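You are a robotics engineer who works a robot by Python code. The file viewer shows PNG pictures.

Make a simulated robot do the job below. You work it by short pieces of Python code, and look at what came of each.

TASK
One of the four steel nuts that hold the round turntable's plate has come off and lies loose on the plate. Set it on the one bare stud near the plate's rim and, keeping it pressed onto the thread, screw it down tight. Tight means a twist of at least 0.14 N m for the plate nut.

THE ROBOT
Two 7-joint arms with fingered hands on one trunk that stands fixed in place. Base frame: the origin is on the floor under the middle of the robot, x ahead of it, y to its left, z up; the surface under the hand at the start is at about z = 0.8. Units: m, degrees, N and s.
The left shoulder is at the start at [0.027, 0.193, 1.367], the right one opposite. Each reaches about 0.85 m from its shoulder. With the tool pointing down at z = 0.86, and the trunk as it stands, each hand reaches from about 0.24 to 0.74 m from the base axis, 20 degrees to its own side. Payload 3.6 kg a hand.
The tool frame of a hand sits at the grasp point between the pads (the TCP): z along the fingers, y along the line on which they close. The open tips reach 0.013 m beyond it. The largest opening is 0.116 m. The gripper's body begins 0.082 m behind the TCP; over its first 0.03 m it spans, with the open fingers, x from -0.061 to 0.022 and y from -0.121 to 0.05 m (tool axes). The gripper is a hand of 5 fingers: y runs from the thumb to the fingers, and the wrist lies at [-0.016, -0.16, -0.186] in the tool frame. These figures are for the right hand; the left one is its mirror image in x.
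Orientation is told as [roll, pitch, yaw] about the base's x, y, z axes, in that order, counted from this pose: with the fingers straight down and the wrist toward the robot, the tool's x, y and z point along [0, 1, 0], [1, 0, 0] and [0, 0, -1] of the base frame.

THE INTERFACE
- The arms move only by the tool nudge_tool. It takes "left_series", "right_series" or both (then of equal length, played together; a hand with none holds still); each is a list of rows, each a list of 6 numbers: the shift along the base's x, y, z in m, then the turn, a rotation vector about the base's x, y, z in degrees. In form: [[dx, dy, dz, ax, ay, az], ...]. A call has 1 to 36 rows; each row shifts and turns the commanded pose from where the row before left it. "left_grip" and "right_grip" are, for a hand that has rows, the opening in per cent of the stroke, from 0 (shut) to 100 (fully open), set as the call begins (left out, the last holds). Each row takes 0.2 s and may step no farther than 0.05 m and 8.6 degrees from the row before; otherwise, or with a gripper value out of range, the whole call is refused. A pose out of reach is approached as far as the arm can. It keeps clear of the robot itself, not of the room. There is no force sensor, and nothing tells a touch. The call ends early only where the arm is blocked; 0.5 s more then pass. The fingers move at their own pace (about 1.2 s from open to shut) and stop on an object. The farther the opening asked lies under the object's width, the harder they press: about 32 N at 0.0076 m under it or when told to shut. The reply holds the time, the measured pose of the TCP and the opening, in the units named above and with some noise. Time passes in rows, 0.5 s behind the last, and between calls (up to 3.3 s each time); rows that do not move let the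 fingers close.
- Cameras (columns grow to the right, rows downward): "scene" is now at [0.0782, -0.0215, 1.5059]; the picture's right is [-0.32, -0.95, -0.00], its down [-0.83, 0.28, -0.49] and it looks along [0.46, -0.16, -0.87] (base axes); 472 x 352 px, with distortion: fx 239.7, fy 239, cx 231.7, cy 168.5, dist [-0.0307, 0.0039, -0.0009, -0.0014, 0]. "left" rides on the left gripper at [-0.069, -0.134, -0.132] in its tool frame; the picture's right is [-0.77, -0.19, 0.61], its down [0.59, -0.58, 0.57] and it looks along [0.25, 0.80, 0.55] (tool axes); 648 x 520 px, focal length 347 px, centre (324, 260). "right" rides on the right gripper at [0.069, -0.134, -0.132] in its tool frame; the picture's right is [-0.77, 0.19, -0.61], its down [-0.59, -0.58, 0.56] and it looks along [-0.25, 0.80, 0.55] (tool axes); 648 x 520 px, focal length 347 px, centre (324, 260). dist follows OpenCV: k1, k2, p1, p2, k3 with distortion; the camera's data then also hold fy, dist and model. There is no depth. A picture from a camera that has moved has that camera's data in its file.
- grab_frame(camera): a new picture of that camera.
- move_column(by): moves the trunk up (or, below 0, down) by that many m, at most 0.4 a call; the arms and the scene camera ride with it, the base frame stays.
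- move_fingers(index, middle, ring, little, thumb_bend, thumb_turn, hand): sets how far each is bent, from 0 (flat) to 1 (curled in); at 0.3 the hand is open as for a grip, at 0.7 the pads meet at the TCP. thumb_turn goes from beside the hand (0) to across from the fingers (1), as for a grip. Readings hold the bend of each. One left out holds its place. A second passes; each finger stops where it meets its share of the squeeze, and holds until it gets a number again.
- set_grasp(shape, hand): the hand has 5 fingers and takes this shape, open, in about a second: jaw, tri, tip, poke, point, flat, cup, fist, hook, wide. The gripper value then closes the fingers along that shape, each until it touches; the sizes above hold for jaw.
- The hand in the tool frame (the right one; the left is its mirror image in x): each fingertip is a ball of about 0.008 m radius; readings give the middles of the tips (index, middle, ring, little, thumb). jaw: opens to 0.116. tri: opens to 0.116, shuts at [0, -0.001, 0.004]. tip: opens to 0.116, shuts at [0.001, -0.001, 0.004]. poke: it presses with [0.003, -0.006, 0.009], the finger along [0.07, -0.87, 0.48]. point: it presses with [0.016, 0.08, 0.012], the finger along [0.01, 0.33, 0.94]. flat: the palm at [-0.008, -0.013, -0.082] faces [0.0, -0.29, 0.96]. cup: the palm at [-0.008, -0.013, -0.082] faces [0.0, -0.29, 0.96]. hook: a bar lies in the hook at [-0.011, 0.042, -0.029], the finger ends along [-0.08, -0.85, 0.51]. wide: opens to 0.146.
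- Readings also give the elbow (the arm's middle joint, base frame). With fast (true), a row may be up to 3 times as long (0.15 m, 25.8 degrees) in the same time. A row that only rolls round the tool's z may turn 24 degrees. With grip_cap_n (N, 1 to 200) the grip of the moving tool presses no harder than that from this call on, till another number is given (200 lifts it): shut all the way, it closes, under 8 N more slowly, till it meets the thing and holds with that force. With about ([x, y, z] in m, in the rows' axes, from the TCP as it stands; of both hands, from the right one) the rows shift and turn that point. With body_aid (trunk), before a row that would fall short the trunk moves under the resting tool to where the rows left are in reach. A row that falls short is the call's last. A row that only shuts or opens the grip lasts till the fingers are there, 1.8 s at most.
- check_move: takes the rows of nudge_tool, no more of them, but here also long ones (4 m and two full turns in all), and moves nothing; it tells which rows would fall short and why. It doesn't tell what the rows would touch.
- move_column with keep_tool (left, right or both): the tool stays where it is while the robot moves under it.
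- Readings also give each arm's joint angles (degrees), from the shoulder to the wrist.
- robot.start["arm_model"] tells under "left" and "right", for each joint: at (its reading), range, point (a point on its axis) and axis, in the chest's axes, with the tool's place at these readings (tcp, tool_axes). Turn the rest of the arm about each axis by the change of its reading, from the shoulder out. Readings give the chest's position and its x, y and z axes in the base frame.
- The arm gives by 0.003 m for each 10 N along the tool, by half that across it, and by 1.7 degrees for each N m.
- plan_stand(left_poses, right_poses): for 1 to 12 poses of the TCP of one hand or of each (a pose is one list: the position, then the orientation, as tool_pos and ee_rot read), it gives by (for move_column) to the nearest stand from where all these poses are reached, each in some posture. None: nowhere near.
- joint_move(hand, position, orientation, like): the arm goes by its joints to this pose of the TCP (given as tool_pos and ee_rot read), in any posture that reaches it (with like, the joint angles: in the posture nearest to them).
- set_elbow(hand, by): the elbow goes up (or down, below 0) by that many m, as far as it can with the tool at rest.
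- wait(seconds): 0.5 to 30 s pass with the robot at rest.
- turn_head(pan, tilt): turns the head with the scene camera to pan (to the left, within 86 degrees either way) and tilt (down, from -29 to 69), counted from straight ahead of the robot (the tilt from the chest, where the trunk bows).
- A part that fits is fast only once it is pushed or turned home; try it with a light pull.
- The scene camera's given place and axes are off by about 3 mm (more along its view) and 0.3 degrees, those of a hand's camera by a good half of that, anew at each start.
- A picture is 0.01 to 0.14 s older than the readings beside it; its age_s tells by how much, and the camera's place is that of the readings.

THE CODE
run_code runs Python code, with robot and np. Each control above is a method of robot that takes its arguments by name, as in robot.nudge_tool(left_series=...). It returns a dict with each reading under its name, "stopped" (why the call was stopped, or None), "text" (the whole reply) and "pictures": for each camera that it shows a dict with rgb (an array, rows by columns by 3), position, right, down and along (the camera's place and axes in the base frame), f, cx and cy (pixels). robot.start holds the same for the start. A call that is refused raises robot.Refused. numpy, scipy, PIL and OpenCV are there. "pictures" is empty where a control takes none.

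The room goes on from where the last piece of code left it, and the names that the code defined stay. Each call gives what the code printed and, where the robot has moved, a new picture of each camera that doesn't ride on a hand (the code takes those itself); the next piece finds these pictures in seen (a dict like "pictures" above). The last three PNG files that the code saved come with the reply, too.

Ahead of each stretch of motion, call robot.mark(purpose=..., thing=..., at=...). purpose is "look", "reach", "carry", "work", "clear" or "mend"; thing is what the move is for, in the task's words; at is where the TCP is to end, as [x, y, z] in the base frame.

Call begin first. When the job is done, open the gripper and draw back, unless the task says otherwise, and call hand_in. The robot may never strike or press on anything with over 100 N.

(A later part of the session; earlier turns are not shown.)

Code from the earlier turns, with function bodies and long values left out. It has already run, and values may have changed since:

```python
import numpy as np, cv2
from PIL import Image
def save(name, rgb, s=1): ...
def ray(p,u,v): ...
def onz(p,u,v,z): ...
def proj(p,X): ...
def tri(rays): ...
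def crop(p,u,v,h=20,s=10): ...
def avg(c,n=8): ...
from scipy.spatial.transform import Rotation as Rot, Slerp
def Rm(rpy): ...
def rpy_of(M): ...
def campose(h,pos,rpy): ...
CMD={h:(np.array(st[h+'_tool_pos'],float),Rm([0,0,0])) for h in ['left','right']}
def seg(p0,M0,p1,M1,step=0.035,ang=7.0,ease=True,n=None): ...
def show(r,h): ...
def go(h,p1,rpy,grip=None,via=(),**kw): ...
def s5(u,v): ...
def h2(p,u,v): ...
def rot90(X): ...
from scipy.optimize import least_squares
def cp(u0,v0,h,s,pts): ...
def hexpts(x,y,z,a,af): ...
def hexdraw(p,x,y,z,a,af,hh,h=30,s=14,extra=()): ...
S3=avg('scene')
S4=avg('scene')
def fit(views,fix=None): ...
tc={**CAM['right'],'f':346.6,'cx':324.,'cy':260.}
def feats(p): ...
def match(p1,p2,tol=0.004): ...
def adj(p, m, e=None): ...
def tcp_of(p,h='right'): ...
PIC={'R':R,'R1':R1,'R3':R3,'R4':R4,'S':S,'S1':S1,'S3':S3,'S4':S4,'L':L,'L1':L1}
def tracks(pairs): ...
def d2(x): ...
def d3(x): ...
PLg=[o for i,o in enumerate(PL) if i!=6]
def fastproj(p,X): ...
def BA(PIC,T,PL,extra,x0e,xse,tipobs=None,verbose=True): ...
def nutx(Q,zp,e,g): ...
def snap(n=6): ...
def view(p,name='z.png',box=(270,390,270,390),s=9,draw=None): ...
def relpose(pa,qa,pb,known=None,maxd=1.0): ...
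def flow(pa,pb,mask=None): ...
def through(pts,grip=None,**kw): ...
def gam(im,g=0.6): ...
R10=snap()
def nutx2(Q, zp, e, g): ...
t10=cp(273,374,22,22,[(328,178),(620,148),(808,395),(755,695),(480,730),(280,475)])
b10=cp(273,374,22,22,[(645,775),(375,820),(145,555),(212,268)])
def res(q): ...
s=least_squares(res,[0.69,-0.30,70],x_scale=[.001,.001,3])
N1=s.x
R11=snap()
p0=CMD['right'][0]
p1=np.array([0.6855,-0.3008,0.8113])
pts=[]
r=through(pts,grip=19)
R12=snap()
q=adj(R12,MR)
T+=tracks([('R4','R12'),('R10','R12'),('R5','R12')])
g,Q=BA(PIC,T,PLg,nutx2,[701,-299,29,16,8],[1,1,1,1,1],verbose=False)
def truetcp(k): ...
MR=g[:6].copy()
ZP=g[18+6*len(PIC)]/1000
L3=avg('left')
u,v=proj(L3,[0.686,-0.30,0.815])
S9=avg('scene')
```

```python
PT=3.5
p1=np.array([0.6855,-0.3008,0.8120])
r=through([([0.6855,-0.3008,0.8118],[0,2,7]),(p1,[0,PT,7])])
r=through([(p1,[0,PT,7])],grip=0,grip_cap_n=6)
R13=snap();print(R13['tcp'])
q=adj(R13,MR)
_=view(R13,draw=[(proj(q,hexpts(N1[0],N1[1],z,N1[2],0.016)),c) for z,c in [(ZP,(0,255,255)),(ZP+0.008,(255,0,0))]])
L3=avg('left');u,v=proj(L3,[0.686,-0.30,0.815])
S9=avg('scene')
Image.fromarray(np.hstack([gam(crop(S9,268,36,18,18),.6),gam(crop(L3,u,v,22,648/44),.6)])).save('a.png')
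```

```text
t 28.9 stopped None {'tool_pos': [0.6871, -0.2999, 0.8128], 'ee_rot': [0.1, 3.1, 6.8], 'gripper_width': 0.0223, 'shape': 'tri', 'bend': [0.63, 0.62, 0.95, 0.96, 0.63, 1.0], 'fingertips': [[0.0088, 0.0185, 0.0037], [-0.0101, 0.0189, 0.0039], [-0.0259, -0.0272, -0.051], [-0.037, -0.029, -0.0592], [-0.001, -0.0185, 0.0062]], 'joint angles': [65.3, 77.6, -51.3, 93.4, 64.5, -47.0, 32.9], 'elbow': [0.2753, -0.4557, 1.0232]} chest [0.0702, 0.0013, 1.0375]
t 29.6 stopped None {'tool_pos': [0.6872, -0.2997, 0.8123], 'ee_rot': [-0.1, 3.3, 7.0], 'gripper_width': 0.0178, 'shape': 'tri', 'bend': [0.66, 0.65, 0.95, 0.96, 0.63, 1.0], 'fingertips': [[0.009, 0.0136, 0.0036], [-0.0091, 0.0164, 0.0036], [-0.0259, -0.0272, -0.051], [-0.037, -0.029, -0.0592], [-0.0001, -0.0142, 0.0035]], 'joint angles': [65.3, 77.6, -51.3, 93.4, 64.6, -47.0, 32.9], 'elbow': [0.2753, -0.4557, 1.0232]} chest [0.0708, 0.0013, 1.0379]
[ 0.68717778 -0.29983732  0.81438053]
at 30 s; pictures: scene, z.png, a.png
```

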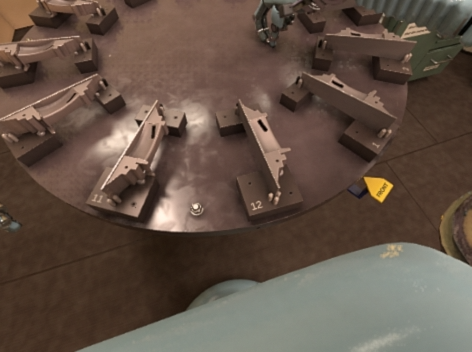

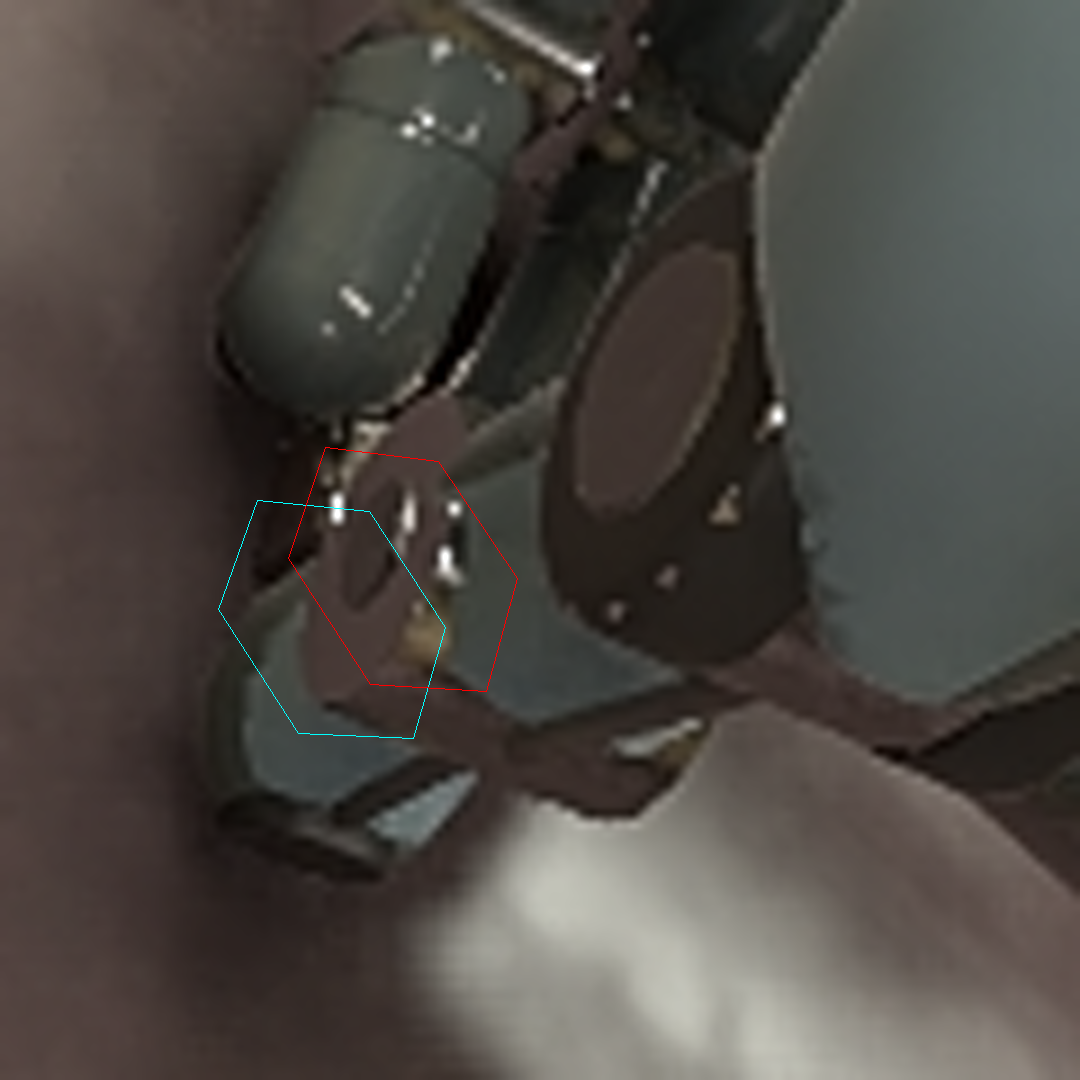

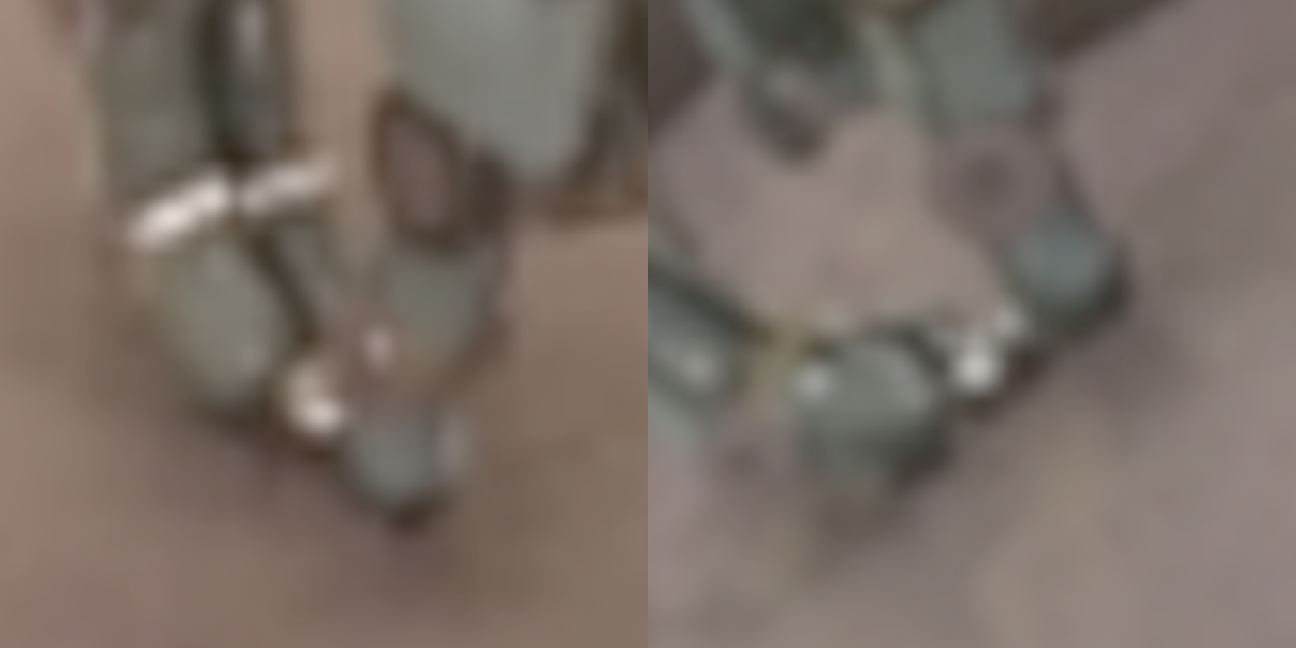

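```python
robot.mark(purpose='carry',thing='plate nut to the bare stud',at=[0.604,-0.575,0.83])
r=through([([0.6855,-0.3008,0.816],[0,PT,7]),([0.6855,-0.3008,0.826],[0,PT,7]),([0.685,-0.302,0.838],[0,PT,7])])
R14=snap();print(R14['tcp'])
_=view(R14)
L4=avg('left');u,v=proj(L4,[0.686,-0.302,0.840])
S10=avg('scene');us,vs=proj(adj(S10,g[6:12]),[0.687,-0.302,0.838])
Image.fromarray(np.hstack([gam(crop(S10,us,vs,18,18),.6),gam(crop(L4,u,v,22,648/44),.6)])).save('a.png')
```

```text
t 30.7 stopped None {'tool_pos': [0.6857, -0.302, 0.8368], 'ee_rot': [-0.2, 3.5, 7.0], 'gripper_width': 0.0098, 'shape': 'tri', 'bend': [0.66, 0.64, 1.0, 1.0, 0.69, 1.0], 'fingertips': [[0.0092, 0.0141, 0.0045], [-0.0088, 0.0173, 0.0045], [-0.0258, -0.027, -0.0612], [-0.0377, -0.0277, -0.0689], [0.0004, -0.0113, 0.0044]], 'joint angles': [67.3, 78.7, -50.3, 93.7, 67.3, -49.7, 31.2], 'elbow': [0.278, -0.4552, 1.0343]} chest [0.071, 0.0011, 1.0379]
[ 0.68472358 -0.30118017  0.83645193]
at 31 s; pictures: scene, z.png, a.png
```

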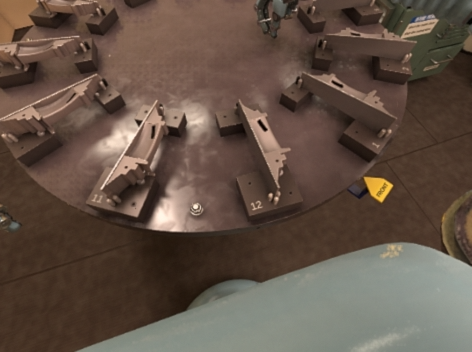

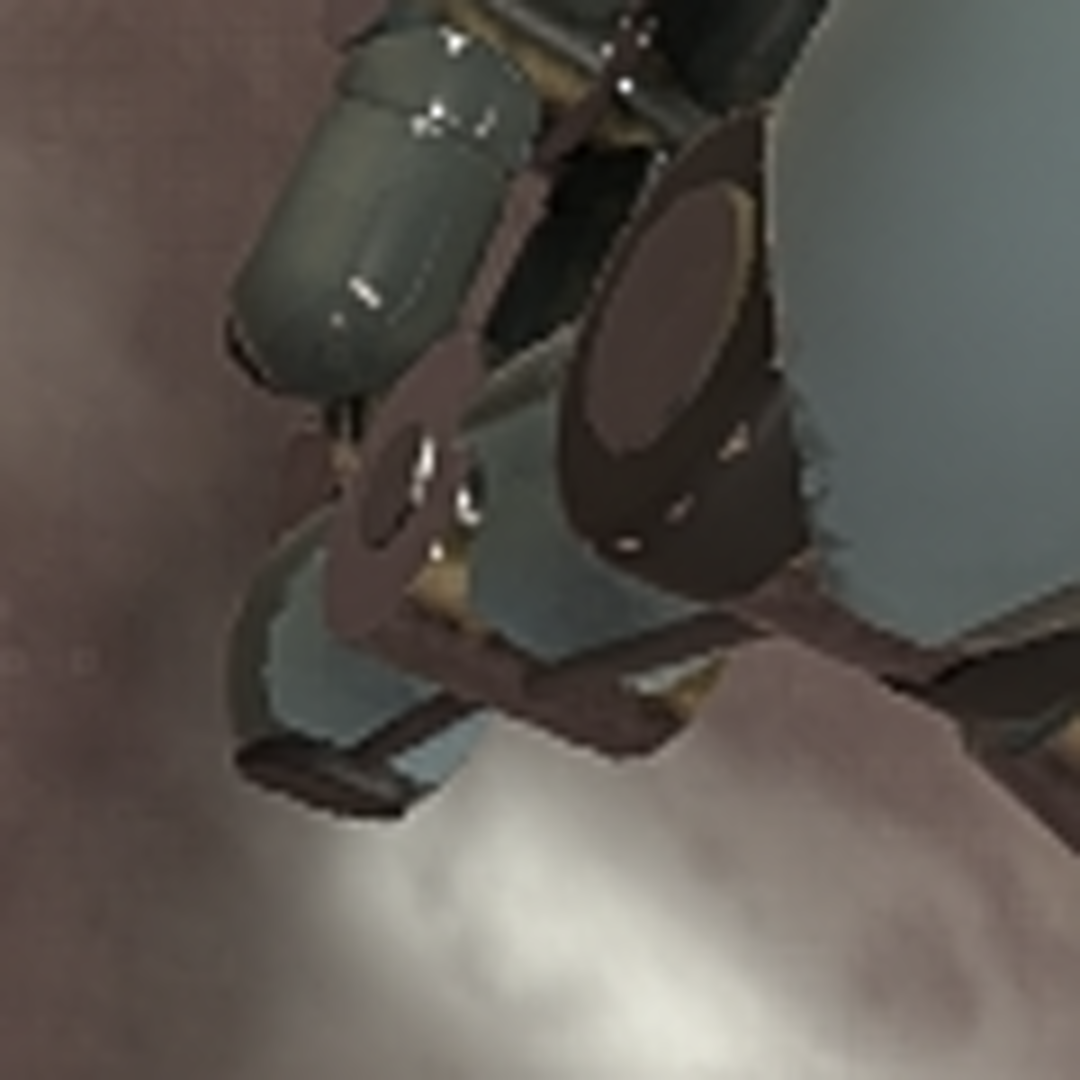

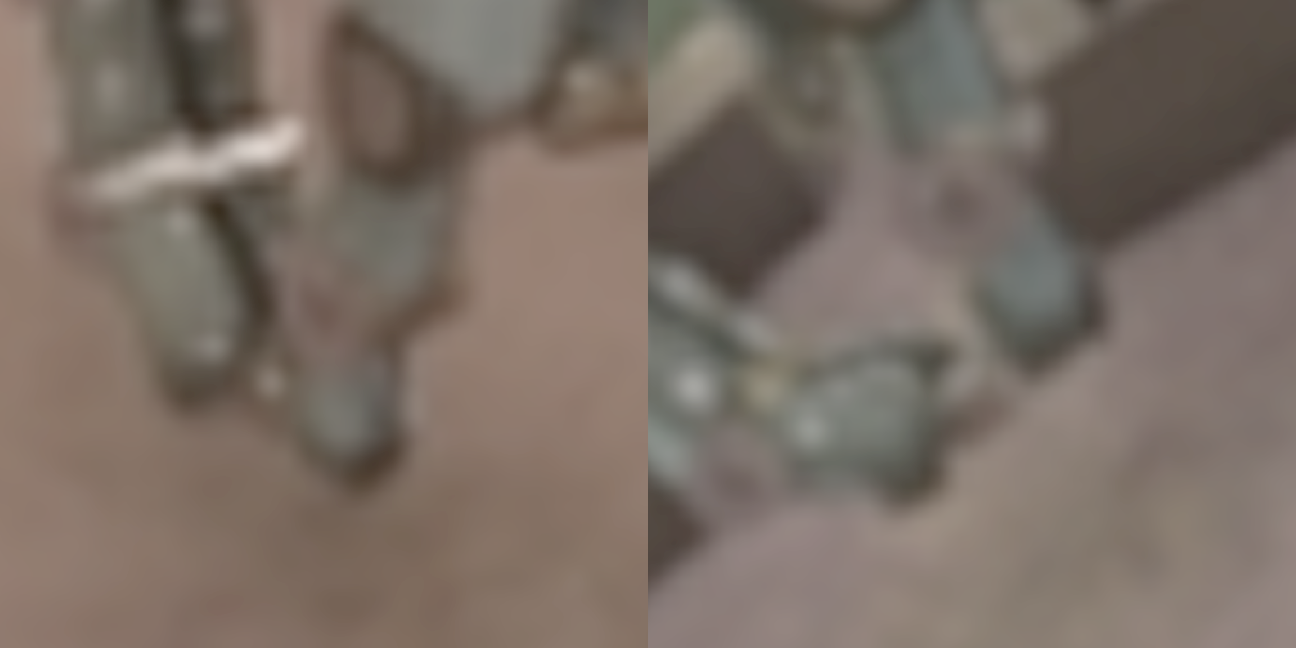

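```python
R14=snap(24)
def toolcam(m=None):
    return adj(tc,MR if m is None else m)
TCm=toolcam()
def enh(im,lo=15,hi=120): return np.clip((im.astype(float)-lo)/(hi-lo)*255,0,255).astype(np.uint8)
def nut_tool(x,y,zt,a,pitch=PT,roll=0,hh=0.0084,ch=0.0007):
    # hexagon corners in the tool frame; (x,y,zt) the middle of the top face; a: corner direction from tool y toward tool x
    t=np.radians(a+60*np.arange(6));r=0.016/np.sqrt(3)
    Rr=Rot.from_euler('xy',[pitch,roll],degrees=True).as_matrix().T
    return [np.array([x,y,zt])+(Rr@np.c_[r*np.sin(t),r*np.cos(t),np.full(6,z)].T).T for z in (ch,hh-ch)]
box=(290,326,305,341)
A=enh(view(R14,None,box,20));B=enh(view(R13,None,box,20))
Image.fromarray(np.hstack([A,B])).save('z.png')
print(Rm([0,PT,0]).T@np.array([0,0,-1]),Rot.from_euler('xy',[PT,0],degrees=True).as_matrix().T@[0,0,1])
for x,y in [(-0.001,0.004),(-0.0044,0.0035)]:
    for a in [0,15,30,45]:
        t_,b_=nut_tool(x,y,0.005,a);pt=(proj(TCm,t_)-[290,305]+.5)*20;pb=(proj(TCm,b_)-[290,305]+.5)*20
        print(x,y,a,'top',pt[[1,2]].round().tolist(),'bot',pb[[1,2]].round().tolist())
```

```text
[0.         0.06104854 0.9981348 ] [0.         0.06104854 0.9981348 ]
-0.001 0.004 0 top [[408.0, 194.0], [326.0, 431.0]] bot [[276.0, 295.0], [191.0, 531.0]]
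-0.001 0.004 15 top [[364.0, 233.0], [349.0, 510.0]] bot [[232.0, 334.0], [213.0, 608.0]]
-0.001 0.004 30 top [[335.0, 288.0], [389.0, 586.0]] bot [[202.0, 389.0], [252.0, 683.0]]
-0.001 0.004 45 top [[322.0, 355.0], [442.0, 653.0]] bot [[188.0, 456.0], [304.0, 749.0]]
-0.0044 0.0035 0 top [[494.0, 269.0], [416.0, 508.0]] bot [[361.0, 368.0], [279.0, 605.0]]
-0.0044 0.0035 15 top [[451.0, 308.0], [439.0, 587.0]] bot [[317.0, 407.0], [301.0, 683.0]]
-0.0044 0.0035 30 top [[422.0, 363.0], [479.0, 663.0]] bot [[288.0, 462.0], [340.0, 758.0]]
-0.0044 0.0035 45 top [[410.0, 431.0], [532.0, 730.0]] bot [[275.0, 530.0], [392.0, 824.0]]
at 31 s; pictures: z.png
```

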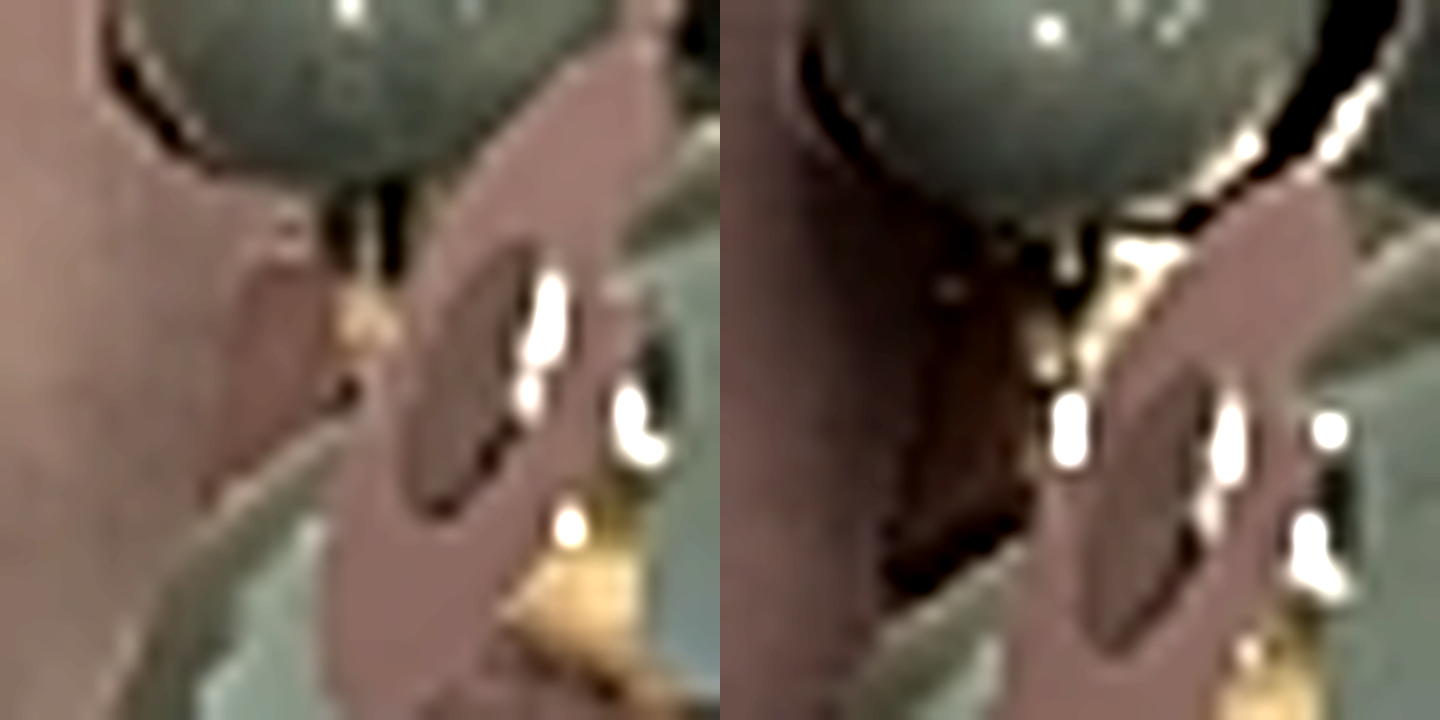

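```python
NT=np.array([0.0,0.0047,0.009])
r=robot.turn_head(pan=-48,tilt=20)
pts=[([0.685,-0.303,0.848],7),([0.683,-0.310,0.872],7),([0.677,-0.330,0.897],8),([0.668,-0.365,0.911],9),([0.656,-0.408,0.914],10),([0.643,-0.452,0.914],11),([0.631,-0.492,0.914],12),([0.622,-0.522,0.913],13),([0.617,-0.539,0.911],14),([0.615,-0.545,0.910],14)]
r=through([(p,[0,PT,y]) for p,y in pts])
R15=snap(10);S11=avg('scene');print(R15['tcp'])
u,v=proj(adj(R15,MR),[0.604,-0.579,0.808])
save('a.png',R15['rgb'],2);Image.fromarray(gam(crop(R15,u,v,30,15),.8)).save('z.png');save('b.png',S11['rgb'],3);print(u,v)
```

```text
t 34.4 stopped None {'tool_pos': [0.6172, -0.5442, 0.9069], 'ee_rot': [0.3, 3.2, 14.0], 'gripper_width': 0.0086, 'shape': 'tri', 'bend': [0.65, 0.64, 1.0, 1.0, 0.69, 1.0], 'fingertips': [[0.0092, 0.0141, 0.0045], [-0.0104, 0.0165, 0.0038], [-0.026, -0.025, -0.0651], [-0.0379, -0.0269, -0.0726], [0.0008, -0.0109, 0.0036]], 'joint angles': [55.9, 92.4, -35.7, 58.2, 118.1, -59.0, -37.2], 'elbow': [0.2098, -0.4848, 1.0704]} chest [0.0707, 0.0009, 1.0383]
[ 0.61624323 -0.54516561  0.90810331]
265.90138704806316 428.62225097953115
at 34 s; pictures: scene, a.png, z.png, b.png
```

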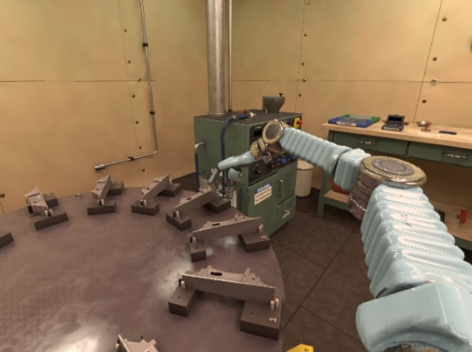

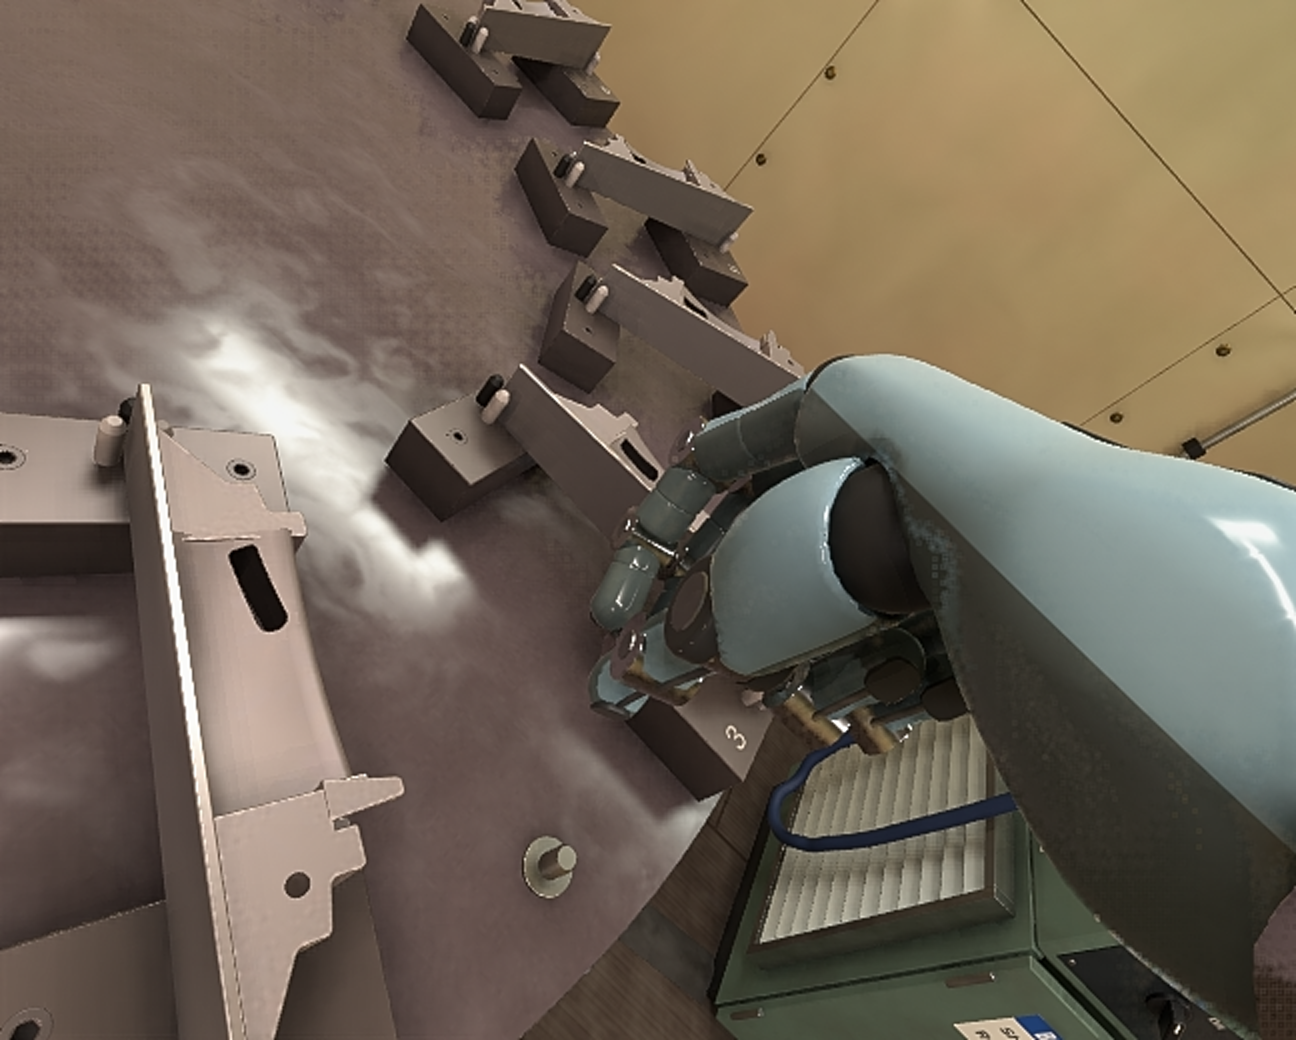

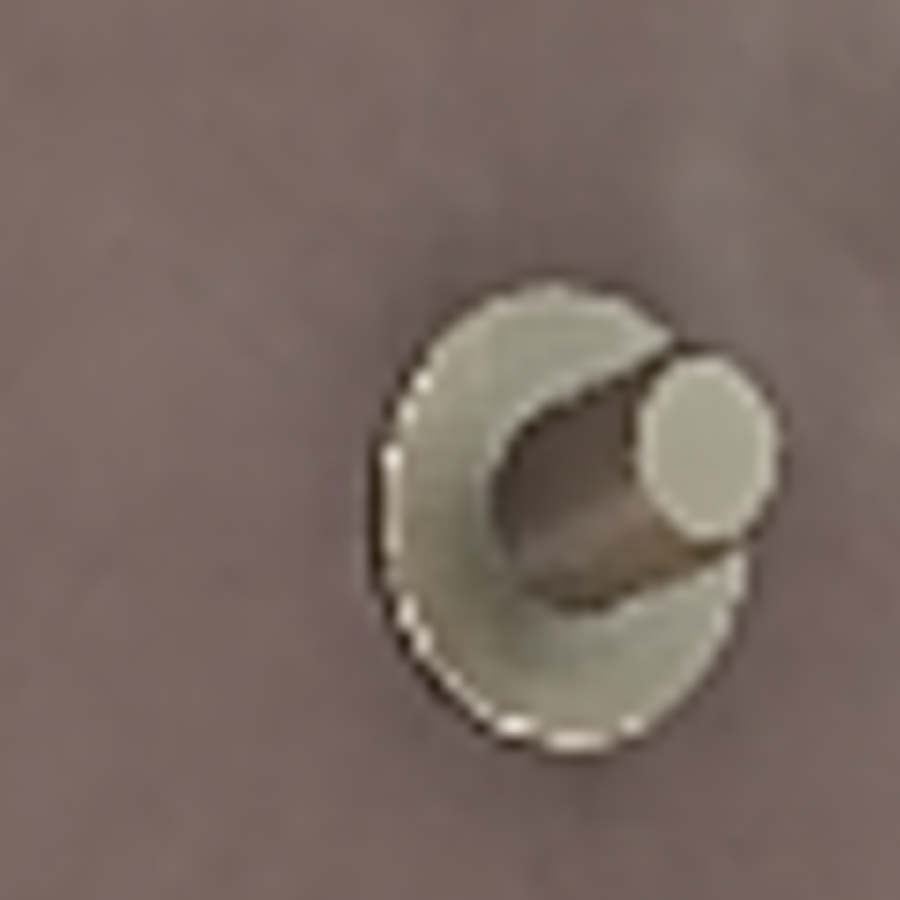

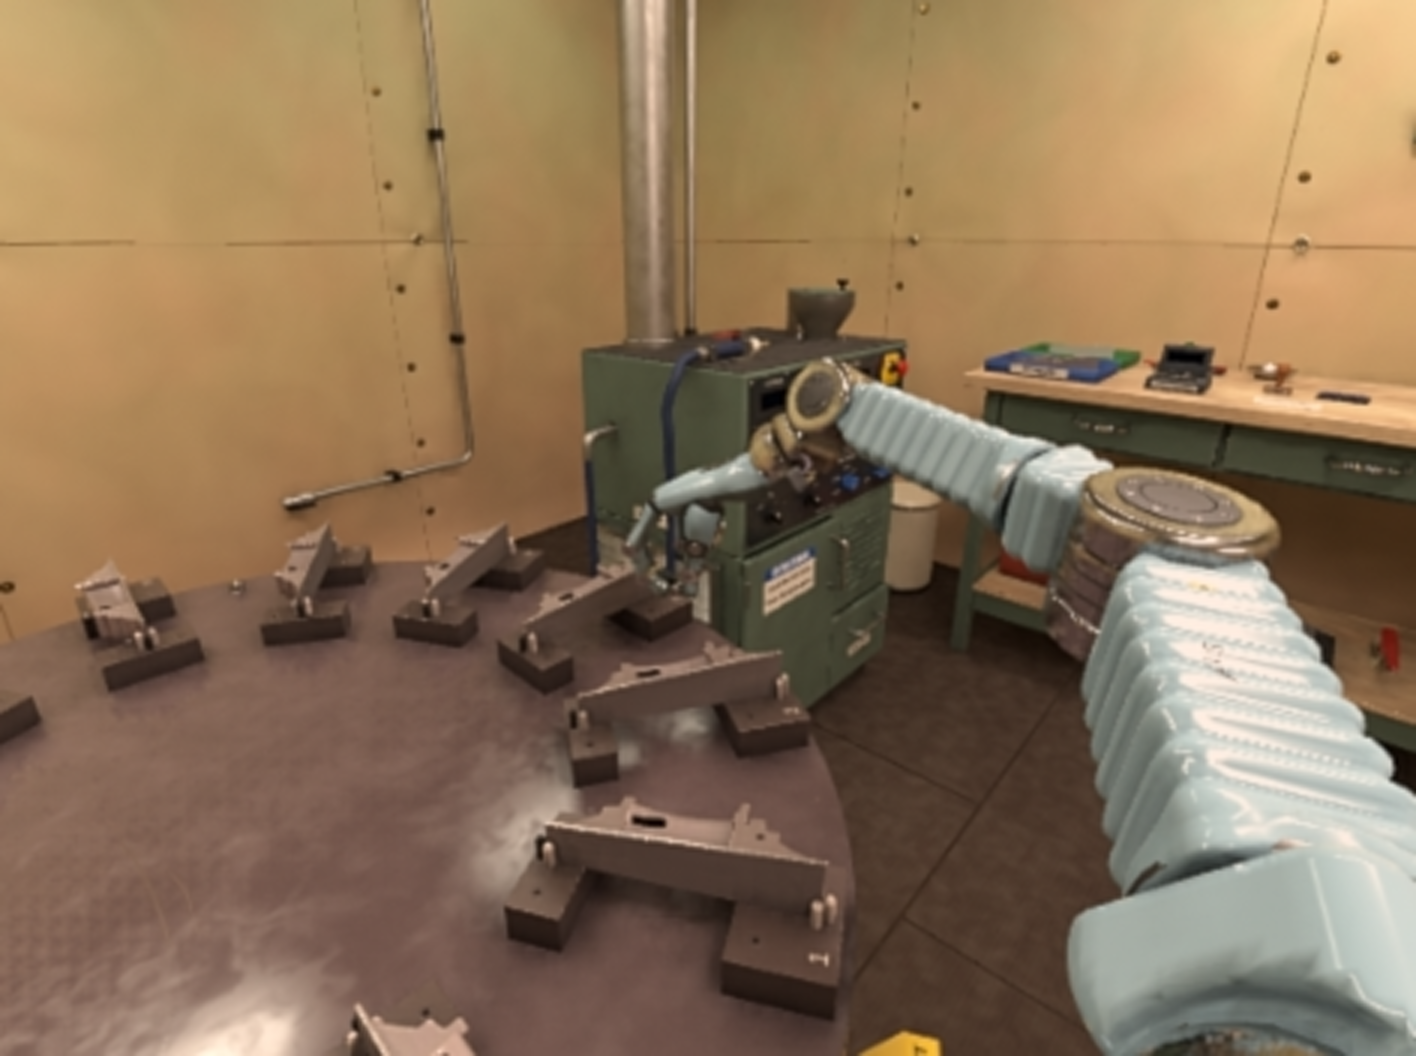

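```python
from scipy.ndimage import map_coordinates
def circ(x,y,z,r,n=48,a0=0,a1=360):
    t=np.radians(np.linspace(a0,a1,n,endpoint=False));return np.c_[x+r*np.cos(t),y+r*np.sin(t),np.full(n,z)]
u15,v15=u,v
wash=cp(u,v,30,15,[(560,282),(640,308),(470,318),(412,385),(384,470),(386,560),(420,655),(490,728),(580,753),(660,722),(725,650),(748,570)])
stop_=cp(u,v,30,15,[(703,353),(755,378),(779,450),(762,515),(715,541),(660,512),(636,445),(655,378)])
sbase=cp(u,v,30,15,[(530,412),(495,460),(488,510),(505,565),(545,603),(590,612)])
def fitcirc(p,uv,z):
    X=np.array([onz(p,*a,z)[:2] for a in uv]);A=np.c_[2*X,np.ones(len(X))];s=np.linalg.lstsq(A,(X**2).sum(1),rcond=None)[0]
    return s[:2].round(4),(2*np.sqrt(s[2]+s[0]**2+s[1]**2)).round(4)
q=adj(R15,MR)
print('washer',fitcirc(q,wash,0.802));print('base',fitcirc(q,sbase,0.802))
for z in [0.810,0.812,0.813,0.814,0.816]:print(z,fitcirc(q,stop_,z))
for z in [0.866,0.872,0.876]:print('lug',z,onz(q,*d2((403,788)),z).round(4),onz(q,*d2((366,865)),z).round(4),onz(q,*d2((331,932)),z).round(4))
print(tri([ray(q,*d2((403,788))),ray(adj(S4,g[6:12]),*d3((1153,87))),ray(adj(S3,g[6:12]),180+987/6-.42,417/6-.42)]))
print(tri([ray(q,*d2((298,884))),ray(adj(S3,g[6:12]),180+1019/6-.42,459/6-.42)]))
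_=view(R15,'z.png',(290,326,305,341),20);Image.fromarray(np.hstack([enh(view(R14,None,box,20)),enh(_)])).save('z.png')
save('a.png',gam(S11['rgb'][160:210,200:250]),16)
```

```text
washer (array([ 0.6091, -0.5877]), np.float64(0.021))
base (array([ 0.6096, -0.5877]), np.float64(0.0097))
0.81 (array([ 0.6122, -0.5894]), np.float64(0.0084))
0.812 (array([ 0.611 , -0.5887]), np.float64(0.0083))
0.813 (array([ 0.6105, -0.5884]), np.float64(0.0083))
0.814 (array([ 0.6099, -0.588 ]), np.float64(0.0082))
0.816 (array([ 0.6088, -0.5873]), np.float64(0.0082))
lug 0.866 [ 0.5628 -0.5228  0.866 ] [ 0.544  -0.5284  0.866 ] [ 0.5297 -0.5322  0.866 ]
lug 0.872 [ 0.56   -0.5223  0.872 ] [ 0.5418 -0.5278  0.872 ] [ 0.5279 -0.5314  0.872 ]
lug 0.876 [ 0.5581 -0.522   0.876 ] [ 0.5404 -0.5273  0.876 ] [ 0.5268 -0.5309  0.876 ]
(array([ 0.56259512, -0.52229995,  0.86910598]), [0.0011603394213560996, 0.001200385636279534, 0.0012078248365205695])
(array([ 0.53028164, -0.51928584,  0.87166791]), [2.361749317066377e-05, 2.3617493170770942e-05])
at 34 s; pictures: z.png, a.png
```

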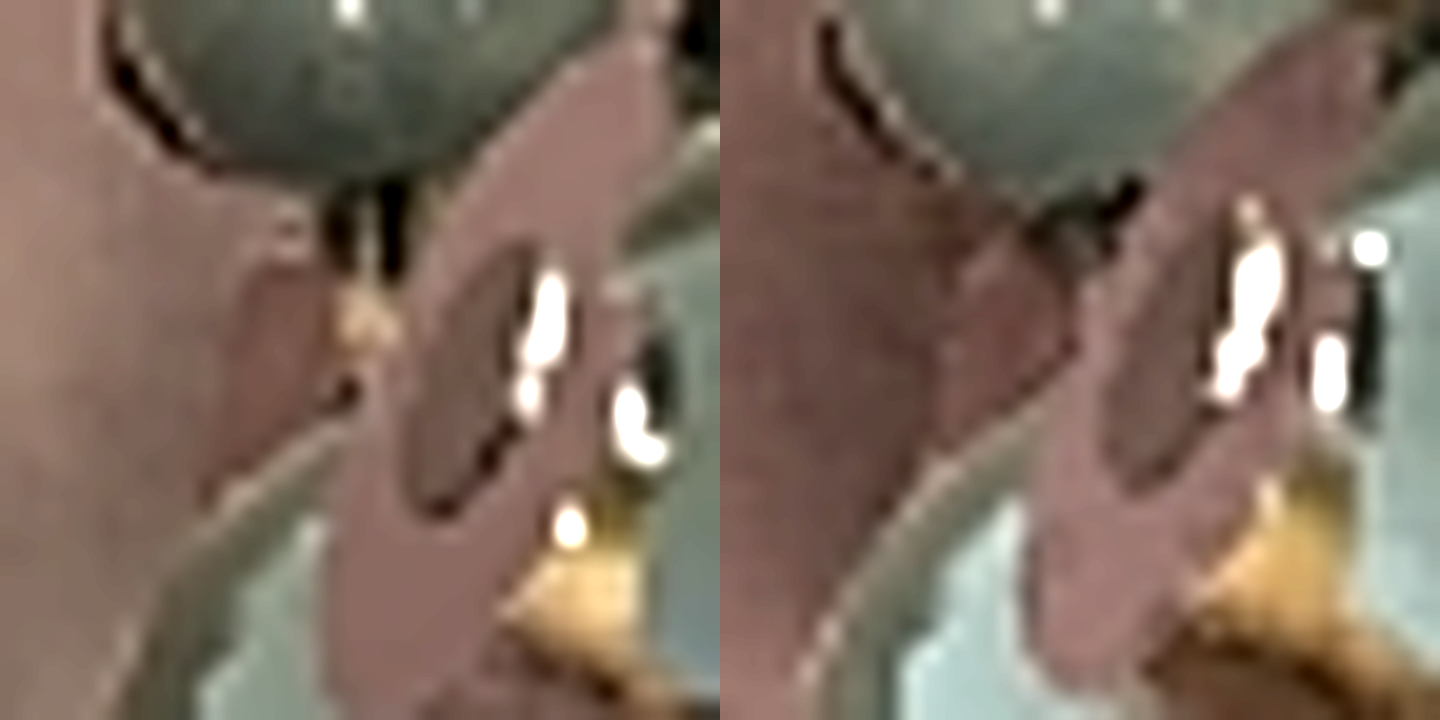

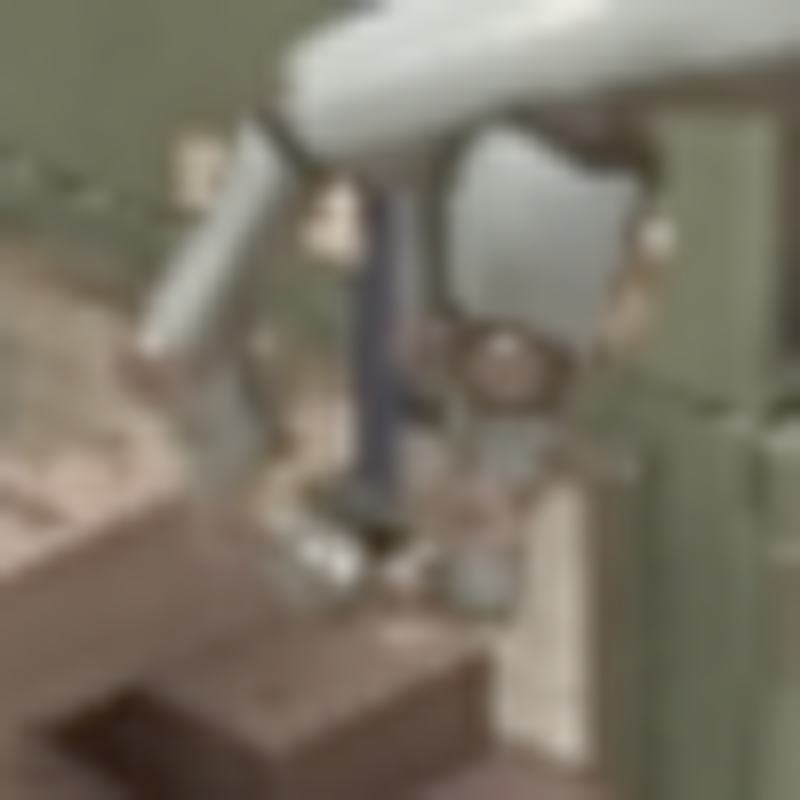

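```python
ST=np.array([0.6093,-0.5877])
def tcp_for(yaw,z,nt=np.array([0,0.005,0.013]),pitch=None,st=None):
    M=Rm([0,PT if pitch is None else pitch,yaw]);return np.array([*((ST if st is None else st)-(M@nt)[:2]),z])
def rows_for(pts):
    p0,M0=CMD['right'];rows=[]
    for p,y in pts:
        M=Rm(y);p=np.array(p,float)
        rows.append([float(x) for x in (*(p-p0),*Rot.from_matrix(M@M0.T).as_rotvec(degrees=True))]);p0,M0=p,M
    return rows
for y0 in [15,20,25,30]:
    pts=[(tcp_for(y0,0.85),[0,PT,y0]),(tcp_for(y0,0.822),[0,PT,y0])]+[(tcp_for(y,0.815),[0,PT,y]) for y in range(y0-10,-125,-10)]
    print(y0,robot.check_move(right_series=rows_for(pts))['text'].split('\n')[0][:330])
```

```text
15 every row is in reach
20 right hand would fall short: row 16 (row 16: the arm is stretched; short by 0.002 m and 4.0 degrees; the last pose is in reach with the trunk moved by -0.05 m; with body_aid the robot looks for a place from which the rows are in reach)
25 every row is in reach
30 right hand would fall short: row 1, 2, 17 (row 1: the arm is stretched; short by 0.013 m and 3.0 degrees; the last pose is in reach with the trunk moved by -0.05 m; with body_aid the robot looks for a place from which the rows are in reach)
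at 34 s; pictures: scene
```

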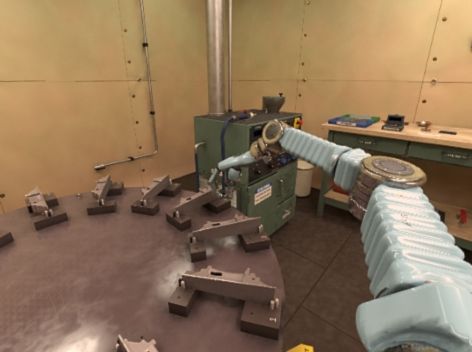

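```python
robot.mark(purpose='carry',thing='plate nut onto the bare stud',at=[0.605,-0.589,0.826])
p0=CMD['right'][0];p1=tcp_for(15,0.849)-np.array([0.001,0.0003,0])
pts=[]
for s_,z in zip([0.12,0.4,0.7,0.9,1,1,1],[0.909,0.903,0.892,0.878,0.864,0.853,0.849]):
    pts.append(([*(p0+(p1-p0)*s_)[:2],z],[0,PT,14+s_]))
r=through(pts)
R16=snap(16);S12=avg('scene');print(R16['tcp'],CMD['right'][0])
u,v=proj(adj(R16,MR),[*ST,0.808]);u16,v16=u,v
save('a.png',R16['rgb'],2);Image.fromarray(gam(crop(R16,u,v,30,15),.8)).save('z.png');print(u,v)
Image.fromarray(np.hstack([enh(view(R14,None,box,20)),enh(view(R16,None,box,20))])).save('b.png')
```

```text
t 36.3 stopped None {'tool_pos': [0.6051, -0.5887, 0.8461], 'ee_rot': [0.1, 3.7, 15.0], 'gripper_width': 0.0187, 'shape': 'tri', 'bend': [0.65, 0.64, 1.0, 1.0, 0.63, 1.0], 'fingertips': [[0.0092, 0.0141, 0.0045], [-0.0104, 0.0165, 0.0038], [-0.026, -0.025, -0.0651], [-0.0379, -0.0269, -0.0726], [0.0003, -0.0114, 0.0029]], 'joint angles': [54.6, 87.8, -39.0, 45.1, 125.3, -59.9, -52.4], 'elbow': [0.2275, -0.4807, 1.041]} chest [0.0729, 0.0003, 1.0329]
[ 0.60528664 -0.58945846  0.84651064] [ 0.60424597 -0.58908627  0.849     ]
287.4008384364615 345.8274303630967
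at 36 s; pictures: scene, a.png, z.png, b.png
```

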